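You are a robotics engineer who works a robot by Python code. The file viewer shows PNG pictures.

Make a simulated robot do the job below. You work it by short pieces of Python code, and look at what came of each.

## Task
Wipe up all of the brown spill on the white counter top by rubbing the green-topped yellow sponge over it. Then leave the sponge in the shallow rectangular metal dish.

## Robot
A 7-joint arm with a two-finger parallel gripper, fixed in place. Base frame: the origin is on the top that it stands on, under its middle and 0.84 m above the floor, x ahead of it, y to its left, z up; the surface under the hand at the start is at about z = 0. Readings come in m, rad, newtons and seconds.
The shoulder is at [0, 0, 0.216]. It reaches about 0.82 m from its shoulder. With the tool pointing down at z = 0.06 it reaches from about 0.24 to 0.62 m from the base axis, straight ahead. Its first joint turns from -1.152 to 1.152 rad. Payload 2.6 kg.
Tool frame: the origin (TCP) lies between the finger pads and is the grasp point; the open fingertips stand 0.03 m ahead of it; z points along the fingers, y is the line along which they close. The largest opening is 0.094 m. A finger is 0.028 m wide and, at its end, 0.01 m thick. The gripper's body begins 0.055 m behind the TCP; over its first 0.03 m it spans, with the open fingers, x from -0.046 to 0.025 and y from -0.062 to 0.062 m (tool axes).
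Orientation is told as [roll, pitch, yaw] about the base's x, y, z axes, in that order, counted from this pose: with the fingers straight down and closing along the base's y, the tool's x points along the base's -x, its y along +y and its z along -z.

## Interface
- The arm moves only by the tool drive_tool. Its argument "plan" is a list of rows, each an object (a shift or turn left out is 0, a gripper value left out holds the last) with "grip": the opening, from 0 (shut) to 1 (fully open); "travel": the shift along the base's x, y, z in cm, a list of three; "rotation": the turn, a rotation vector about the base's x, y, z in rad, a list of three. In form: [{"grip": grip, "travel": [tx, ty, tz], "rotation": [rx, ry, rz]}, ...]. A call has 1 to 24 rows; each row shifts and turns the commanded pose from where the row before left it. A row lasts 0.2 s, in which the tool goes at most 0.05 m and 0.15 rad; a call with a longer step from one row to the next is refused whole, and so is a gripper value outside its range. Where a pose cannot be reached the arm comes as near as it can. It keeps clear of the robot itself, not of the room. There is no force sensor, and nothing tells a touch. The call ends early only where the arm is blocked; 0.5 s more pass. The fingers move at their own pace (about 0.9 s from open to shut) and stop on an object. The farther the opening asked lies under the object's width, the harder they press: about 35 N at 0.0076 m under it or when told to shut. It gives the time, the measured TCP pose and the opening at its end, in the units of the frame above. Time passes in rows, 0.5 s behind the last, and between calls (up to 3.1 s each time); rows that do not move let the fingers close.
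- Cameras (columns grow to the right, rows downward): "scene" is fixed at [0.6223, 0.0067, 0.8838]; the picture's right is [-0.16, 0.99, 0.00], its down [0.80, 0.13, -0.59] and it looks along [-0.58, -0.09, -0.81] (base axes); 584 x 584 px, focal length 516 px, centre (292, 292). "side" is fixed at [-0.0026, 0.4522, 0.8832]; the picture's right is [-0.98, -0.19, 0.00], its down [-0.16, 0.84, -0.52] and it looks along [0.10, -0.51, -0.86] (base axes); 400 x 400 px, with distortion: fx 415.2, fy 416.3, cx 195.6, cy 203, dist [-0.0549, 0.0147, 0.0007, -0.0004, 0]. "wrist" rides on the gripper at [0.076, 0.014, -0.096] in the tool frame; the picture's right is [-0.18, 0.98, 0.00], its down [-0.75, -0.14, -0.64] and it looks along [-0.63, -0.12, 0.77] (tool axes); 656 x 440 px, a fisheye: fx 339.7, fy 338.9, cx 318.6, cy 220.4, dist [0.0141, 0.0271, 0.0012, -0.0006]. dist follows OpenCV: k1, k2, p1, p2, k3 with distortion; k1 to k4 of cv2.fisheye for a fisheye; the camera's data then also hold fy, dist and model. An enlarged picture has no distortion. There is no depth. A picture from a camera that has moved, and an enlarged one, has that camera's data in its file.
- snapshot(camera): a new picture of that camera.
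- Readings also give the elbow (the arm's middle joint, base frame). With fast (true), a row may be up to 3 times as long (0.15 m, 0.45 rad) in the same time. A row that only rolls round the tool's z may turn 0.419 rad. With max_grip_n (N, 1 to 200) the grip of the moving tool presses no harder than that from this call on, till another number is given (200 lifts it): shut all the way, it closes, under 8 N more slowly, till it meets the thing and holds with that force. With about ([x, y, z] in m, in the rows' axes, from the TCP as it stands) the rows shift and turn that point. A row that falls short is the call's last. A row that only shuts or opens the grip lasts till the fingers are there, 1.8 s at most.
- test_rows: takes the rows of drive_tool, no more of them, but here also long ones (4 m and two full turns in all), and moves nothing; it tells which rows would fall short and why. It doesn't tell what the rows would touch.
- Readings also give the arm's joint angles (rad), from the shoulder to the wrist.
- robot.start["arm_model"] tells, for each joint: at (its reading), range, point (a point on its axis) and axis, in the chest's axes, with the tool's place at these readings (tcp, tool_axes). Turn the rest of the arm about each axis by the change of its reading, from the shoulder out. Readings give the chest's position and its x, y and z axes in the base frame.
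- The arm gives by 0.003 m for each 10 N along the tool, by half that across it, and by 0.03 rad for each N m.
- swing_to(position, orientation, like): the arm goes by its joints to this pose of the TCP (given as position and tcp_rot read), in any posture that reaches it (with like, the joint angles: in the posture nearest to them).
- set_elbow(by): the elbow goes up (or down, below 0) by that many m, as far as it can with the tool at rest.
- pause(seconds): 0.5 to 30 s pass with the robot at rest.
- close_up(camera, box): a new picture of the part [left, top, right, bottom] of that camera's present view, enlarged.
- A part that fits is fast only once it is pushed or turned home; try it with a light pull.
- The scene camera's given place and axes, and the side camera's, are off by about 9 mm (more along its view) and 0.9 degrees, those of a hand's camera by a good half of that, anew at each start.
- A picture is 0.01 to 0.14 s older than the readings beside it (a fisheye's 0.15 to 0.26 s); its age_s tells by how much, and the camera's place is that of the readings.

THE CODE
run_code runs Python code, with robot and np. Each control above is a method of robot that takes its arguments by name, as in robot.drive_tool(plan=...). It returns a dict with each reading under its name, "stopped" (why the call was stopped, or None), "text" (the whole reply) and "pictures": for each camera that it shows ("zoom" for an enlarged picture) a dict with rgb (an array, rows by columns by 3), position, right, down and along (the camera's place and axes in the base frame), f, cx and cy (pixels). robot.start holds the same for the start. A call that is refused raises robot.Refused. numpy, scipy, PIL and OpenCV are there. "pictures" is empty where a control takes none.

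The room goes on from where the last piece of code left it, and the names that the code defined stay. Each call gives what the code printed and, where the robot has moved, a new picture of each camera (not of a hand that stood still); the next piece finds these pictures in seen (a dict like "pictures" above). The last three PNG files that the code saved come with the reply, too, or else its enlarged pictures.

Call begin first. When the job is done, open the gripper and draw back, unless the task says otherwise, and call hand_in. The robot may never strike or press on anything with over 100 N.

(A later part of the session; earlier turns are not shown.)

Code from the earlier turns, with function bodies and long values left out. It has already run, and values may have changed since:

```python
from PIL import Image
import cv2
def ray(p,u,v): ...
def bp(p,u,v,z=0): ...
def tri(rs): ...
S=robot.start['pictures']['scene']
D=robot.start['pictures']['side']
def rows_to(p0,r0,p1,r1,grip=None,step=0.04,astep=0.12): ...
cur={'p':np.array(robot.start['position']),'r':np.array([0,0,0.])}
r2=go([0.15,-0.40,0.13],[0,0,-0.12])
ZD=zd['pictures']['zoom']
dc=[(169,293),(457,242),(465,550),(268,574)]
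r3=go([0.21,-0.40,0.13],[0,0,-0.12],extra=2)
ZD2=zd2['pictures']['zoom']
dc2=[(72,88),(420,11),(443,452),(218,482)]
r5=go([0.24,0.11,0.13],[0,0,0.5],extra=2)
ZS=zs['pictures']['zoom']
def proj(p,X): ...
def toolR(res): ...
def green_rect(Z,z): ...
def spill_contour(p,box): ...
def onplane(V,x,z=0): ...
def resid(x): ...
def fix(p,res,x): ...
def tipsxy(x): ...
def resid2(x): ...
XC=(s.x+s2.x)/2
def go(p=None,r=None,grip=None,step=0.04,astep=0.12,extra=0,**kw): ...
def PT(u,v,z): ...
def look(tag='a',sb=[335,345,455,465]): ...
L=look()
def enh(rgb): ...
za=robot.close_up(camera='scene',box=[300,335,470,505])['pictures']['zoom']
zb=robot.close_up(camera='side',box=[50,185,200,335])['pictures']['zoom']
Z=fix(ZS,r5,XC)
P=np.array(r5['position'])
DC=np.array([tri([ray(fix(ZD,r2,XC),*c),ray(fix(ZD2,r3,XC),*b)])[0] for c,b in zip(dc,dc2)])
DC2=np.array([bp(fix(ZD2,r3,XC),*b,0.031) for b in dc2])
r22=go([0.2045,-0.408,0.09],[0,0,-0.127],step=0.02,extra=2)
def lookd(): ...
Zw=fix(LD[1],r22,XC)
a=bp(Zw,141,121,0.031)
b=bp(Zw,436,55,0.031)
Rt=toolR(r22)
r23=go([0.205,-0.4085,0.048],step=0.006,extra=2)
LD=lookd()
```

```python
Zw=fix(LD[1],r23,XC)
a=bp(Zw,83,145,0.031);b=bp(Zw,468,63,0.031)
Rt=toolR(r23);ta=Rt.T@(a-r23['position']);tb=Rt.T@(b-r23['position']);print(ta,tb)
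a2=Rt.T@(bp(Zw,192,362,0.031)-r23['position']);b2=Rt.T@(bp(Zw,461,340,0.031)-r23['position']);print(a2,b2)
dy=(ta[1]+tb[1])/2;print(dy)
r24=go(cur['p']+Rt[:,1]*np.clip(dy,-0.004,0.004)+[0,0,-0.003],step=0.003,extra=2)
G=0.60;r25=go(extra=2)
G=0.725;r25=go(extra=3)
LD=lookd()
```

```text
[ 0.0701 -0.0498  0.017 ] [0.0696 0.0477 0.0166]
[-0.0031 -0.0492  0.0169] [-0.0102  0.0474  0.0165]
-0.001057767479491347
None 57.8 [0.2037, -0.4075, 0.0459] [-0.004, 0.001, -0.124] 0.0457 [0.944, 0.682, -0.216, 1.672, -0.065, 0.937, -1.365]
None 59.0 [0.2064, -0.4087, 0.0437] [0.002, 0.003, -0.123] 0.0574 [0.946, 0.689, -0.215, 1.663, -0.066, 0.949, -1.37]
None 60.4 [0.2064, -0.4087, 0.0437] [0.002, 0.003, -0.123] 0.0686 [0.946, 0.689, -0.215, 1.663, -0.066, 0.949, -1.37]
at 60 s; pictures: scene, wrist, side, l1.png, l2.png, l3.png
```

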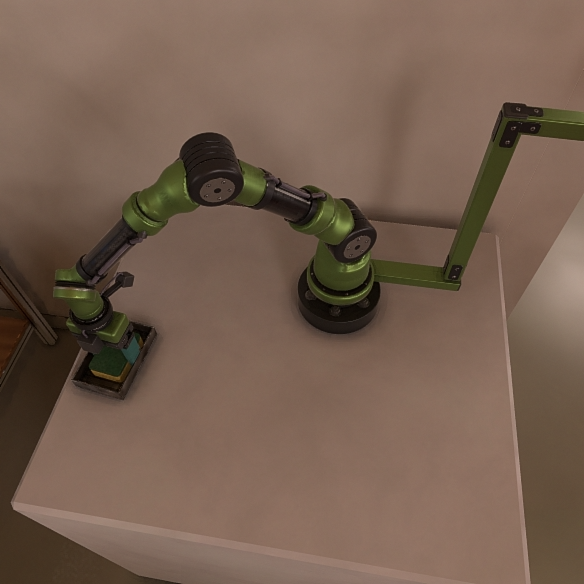

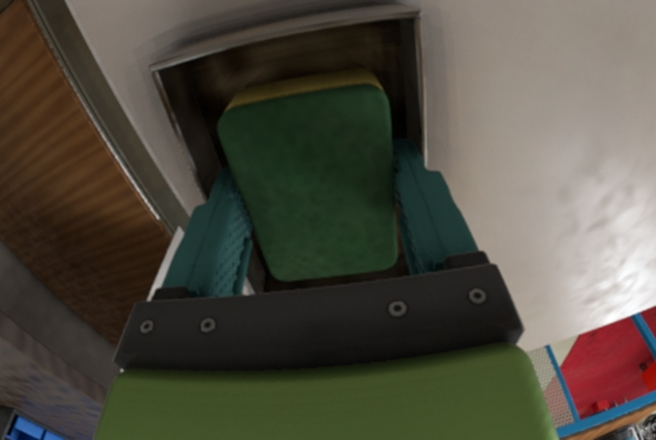

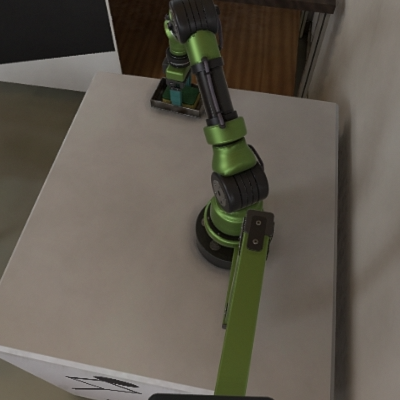

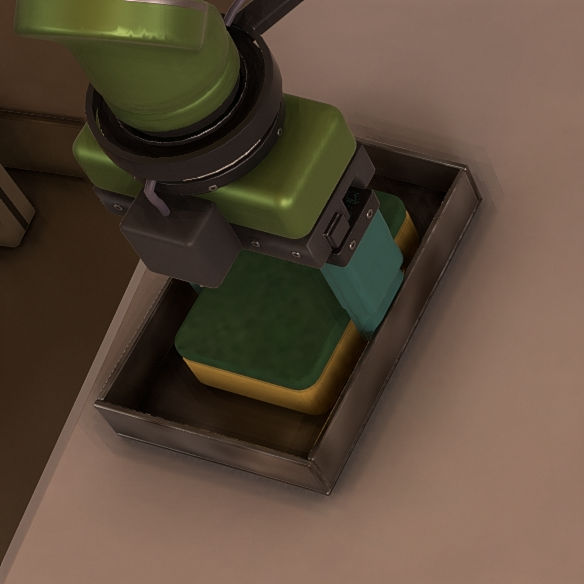

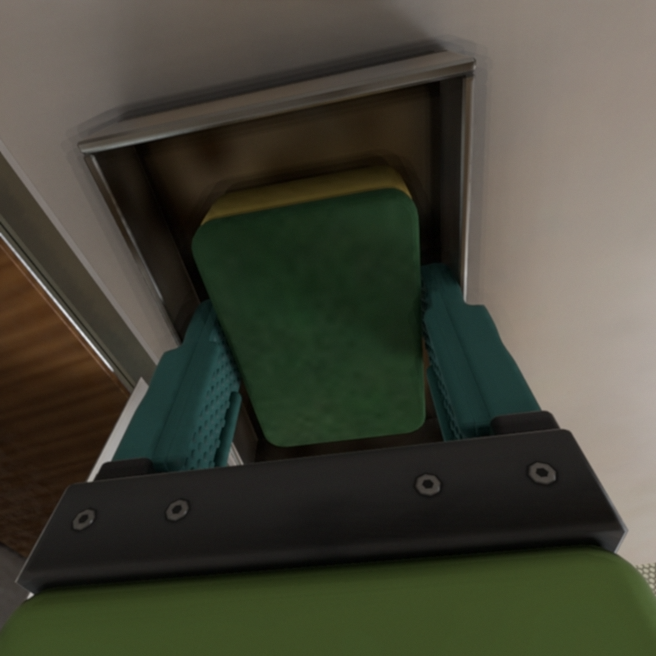

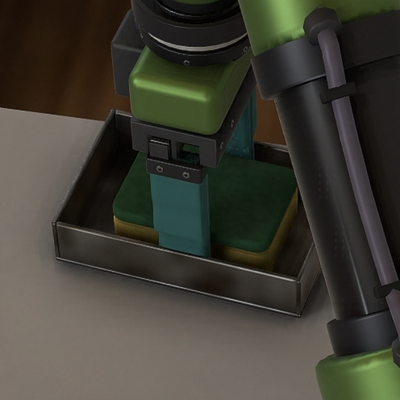

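```python
p=cur['p'].copy()
go(p+[0,0,0.026],step=0.004,extra=1)
G=0.85;go(p+[0,0,0.045],step=0.006)
G=1.0;r26=go(p+[0,0,0.085],step=0.012,extra=2)
LD=lookd()
```

```text
None 62.1 [0.2052, -0.4082, 0.0701] [0.001, 0.003, -0.123] 0.0686 [0.939, 0.639, -0.225, 1.651, -0.101, 1.025, -1.382]
None 63.3 [0.2055, -0.4101, 0.0898] [0.001, 0.003, -0.123] 0.0797 [0.934, 0.606, -0.232, 1.635, -0.127, 1.08, -1.393]
None 64.6 [0.2042, -0.4095, 0.1285] [0.001, 0.003, -0.123] 0.0937 [0.927, 0.541, -0.244, 1.597, -0.187, 1.204, -1.419]
at 65 s; pictures: scene, wrist, side, l1.png, l2.png, l3.png
```

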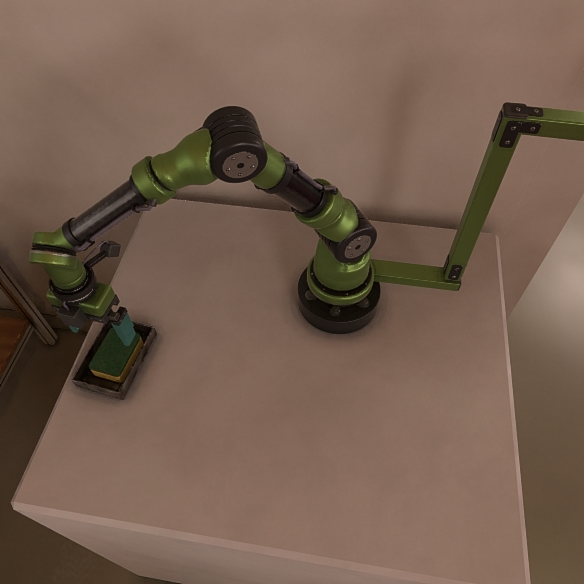

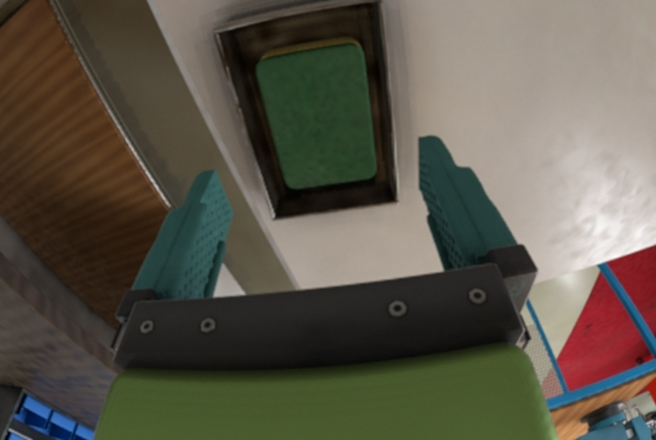

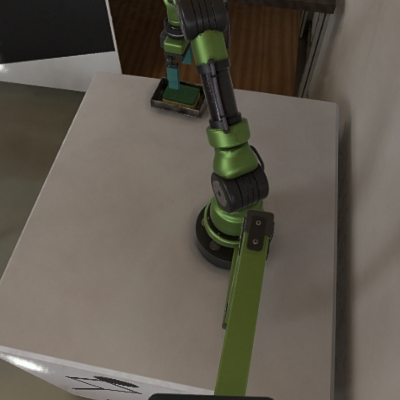

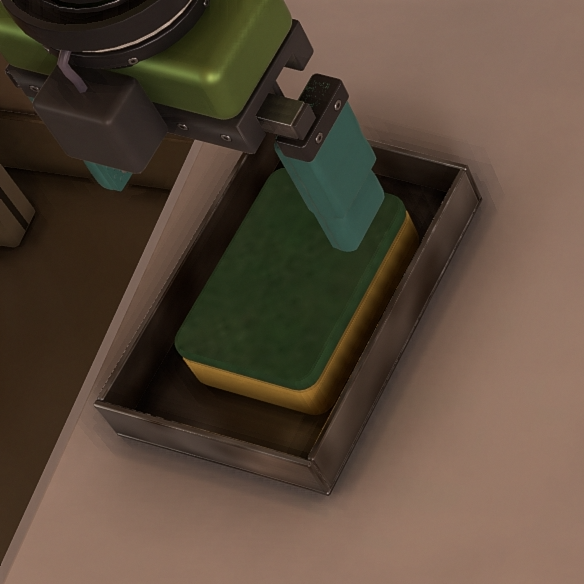

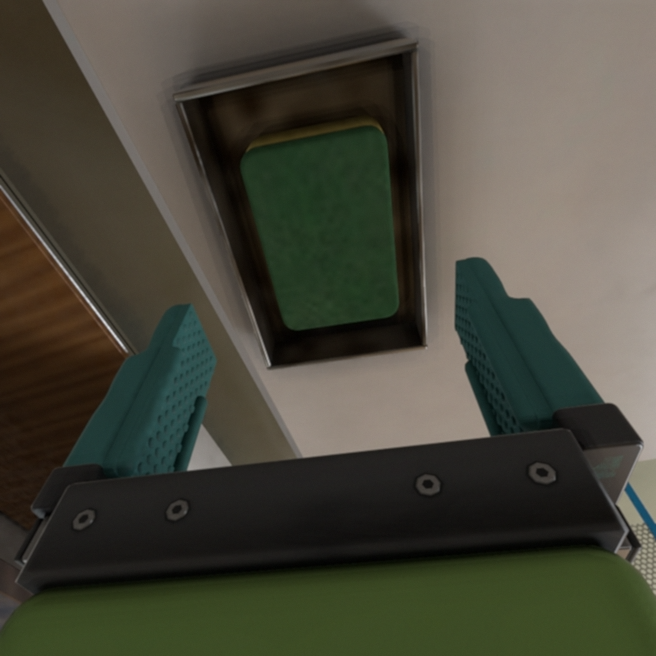

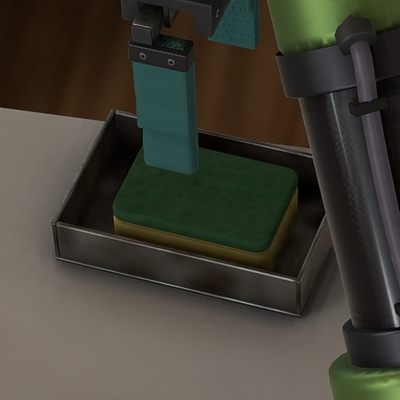

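```python
go([0.30,-0.12,0.19],[0,0,0.0],step=0.035)
r27=go([0.24,0.11,0.13],[0,0,0.5],extra=3,step=0.03)
zf=robot.close_up(camera='wrist',box=[130,0,510,300])['pictures']['zoom']
Image.fromarray(np.hstack([zf['rgb'],np.dstack([enh(zf['rgb'])]*3)])).save('f1.png')
r28=go(robot.start['position'],[0,0,0],extra=3,step=0.03)
Sf=robot.snapshot(camera='scene')['pictures']['scene']
Df=robot.snapshot(camera='side')['pictures']['side']
def dif(a,b):
    a=cv2.GaussianBlur(a.astype(np.float32),(0,0),0.8);b=cv2.GaussianBlur(b.astype(np.float32),(0,0),0.8)
    d=np.log((a+3)/(b+3));d-=np.median(d,axis=(0,1))
    return np.clip(128+d*700,0,255).astype(np.uint8)
Image.fromarray(np.hstack([dif(Sf['rgb'],S['rgb']),cv2.resize(dif(Df['rgb'],D['rgb']),(584,584))])).save('f2.png')
zf2=robot.close_up(camera='scene',box=[50,290,180,420])['pictures']['zoom']
Image.fromarray(zf2['rgb']).save('f3.png')
```

```text
None 66.9 [0.3009, -0.1181, 0.1896] [-0.001, 0.001, -0.003] 0.0937 [0.358, 0.047, -0.016, 2.061, -0.337, 1.216, -0.705]
None 69.4 [0.2398, 0.112, 0.1274] [0.001, 0.0, 0.496] 0.0937 [-0.045, -0.01, 0.387, 2.358, -0.237, 0.925, -0.312]
None 72.1 [0.2924, -0.1463, 0.2198] [0.003, 0.002, 0.002] 0.0937 [0.368, 0.023, -0.103, 1.983, -0.374, 1.346, -0.855]
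at 72 s; pictures: scene, wrist, side, f1.png, f2.png, f3.png
```

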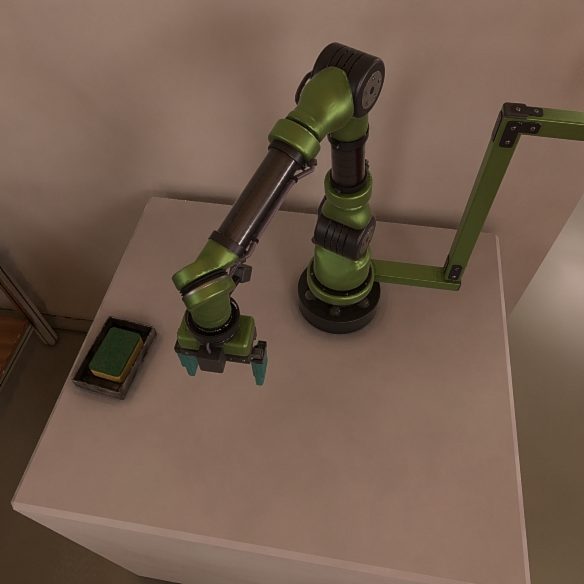

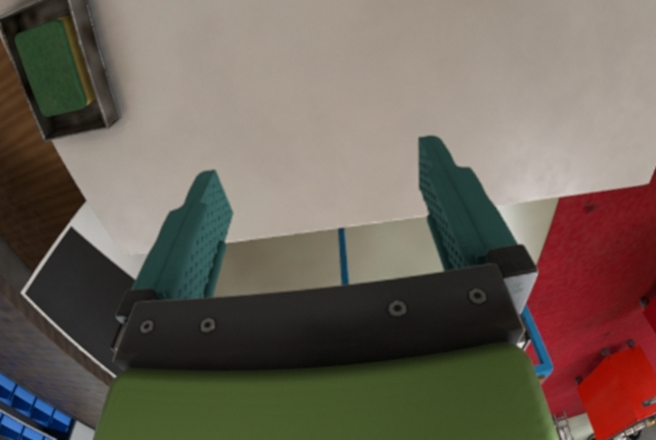

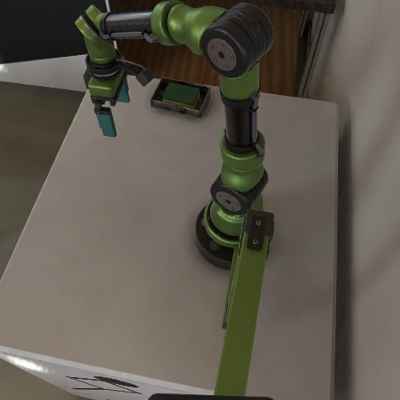

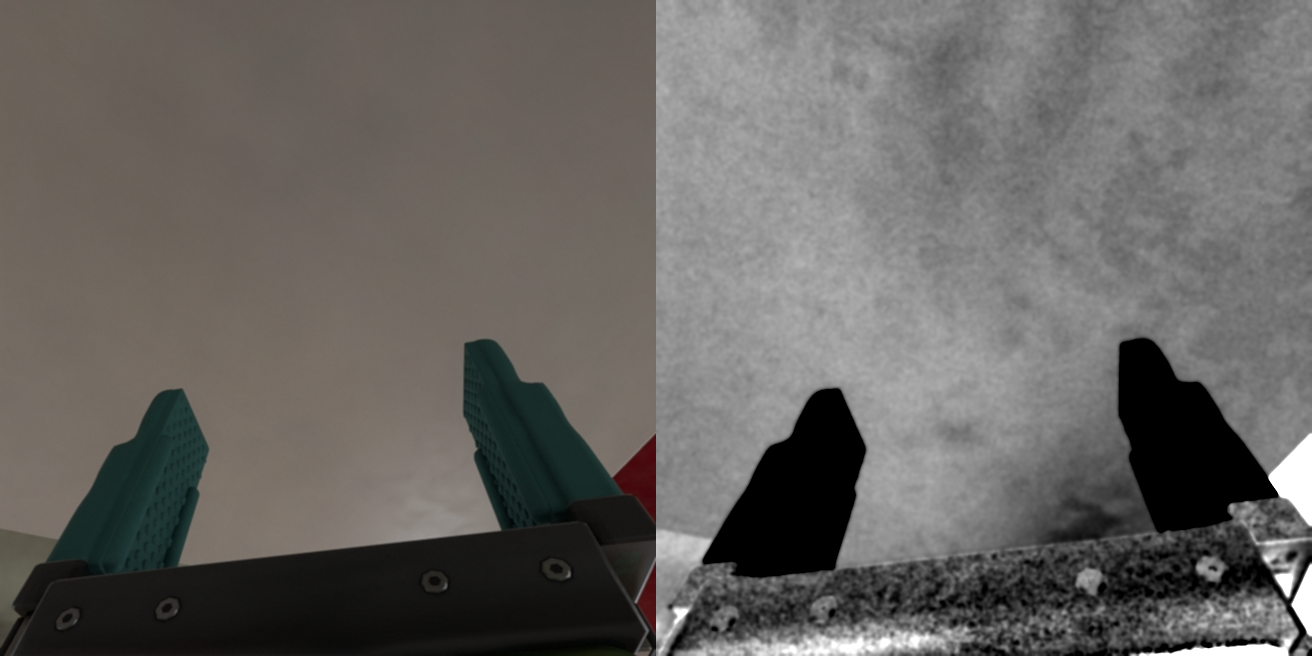

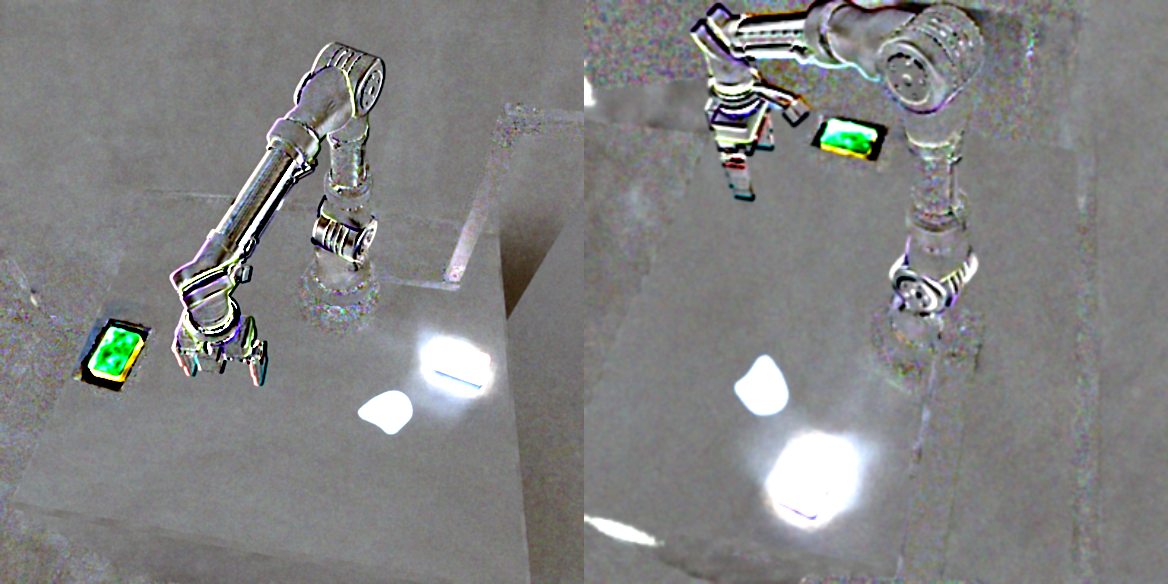

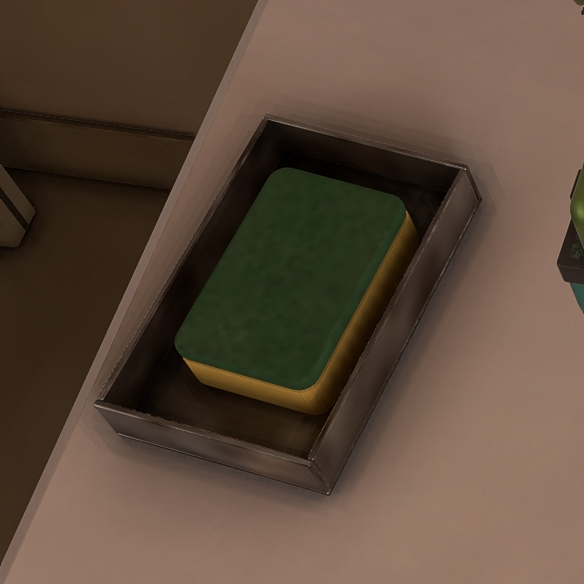

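Request:
hand_in()

```text
Handed in.
```

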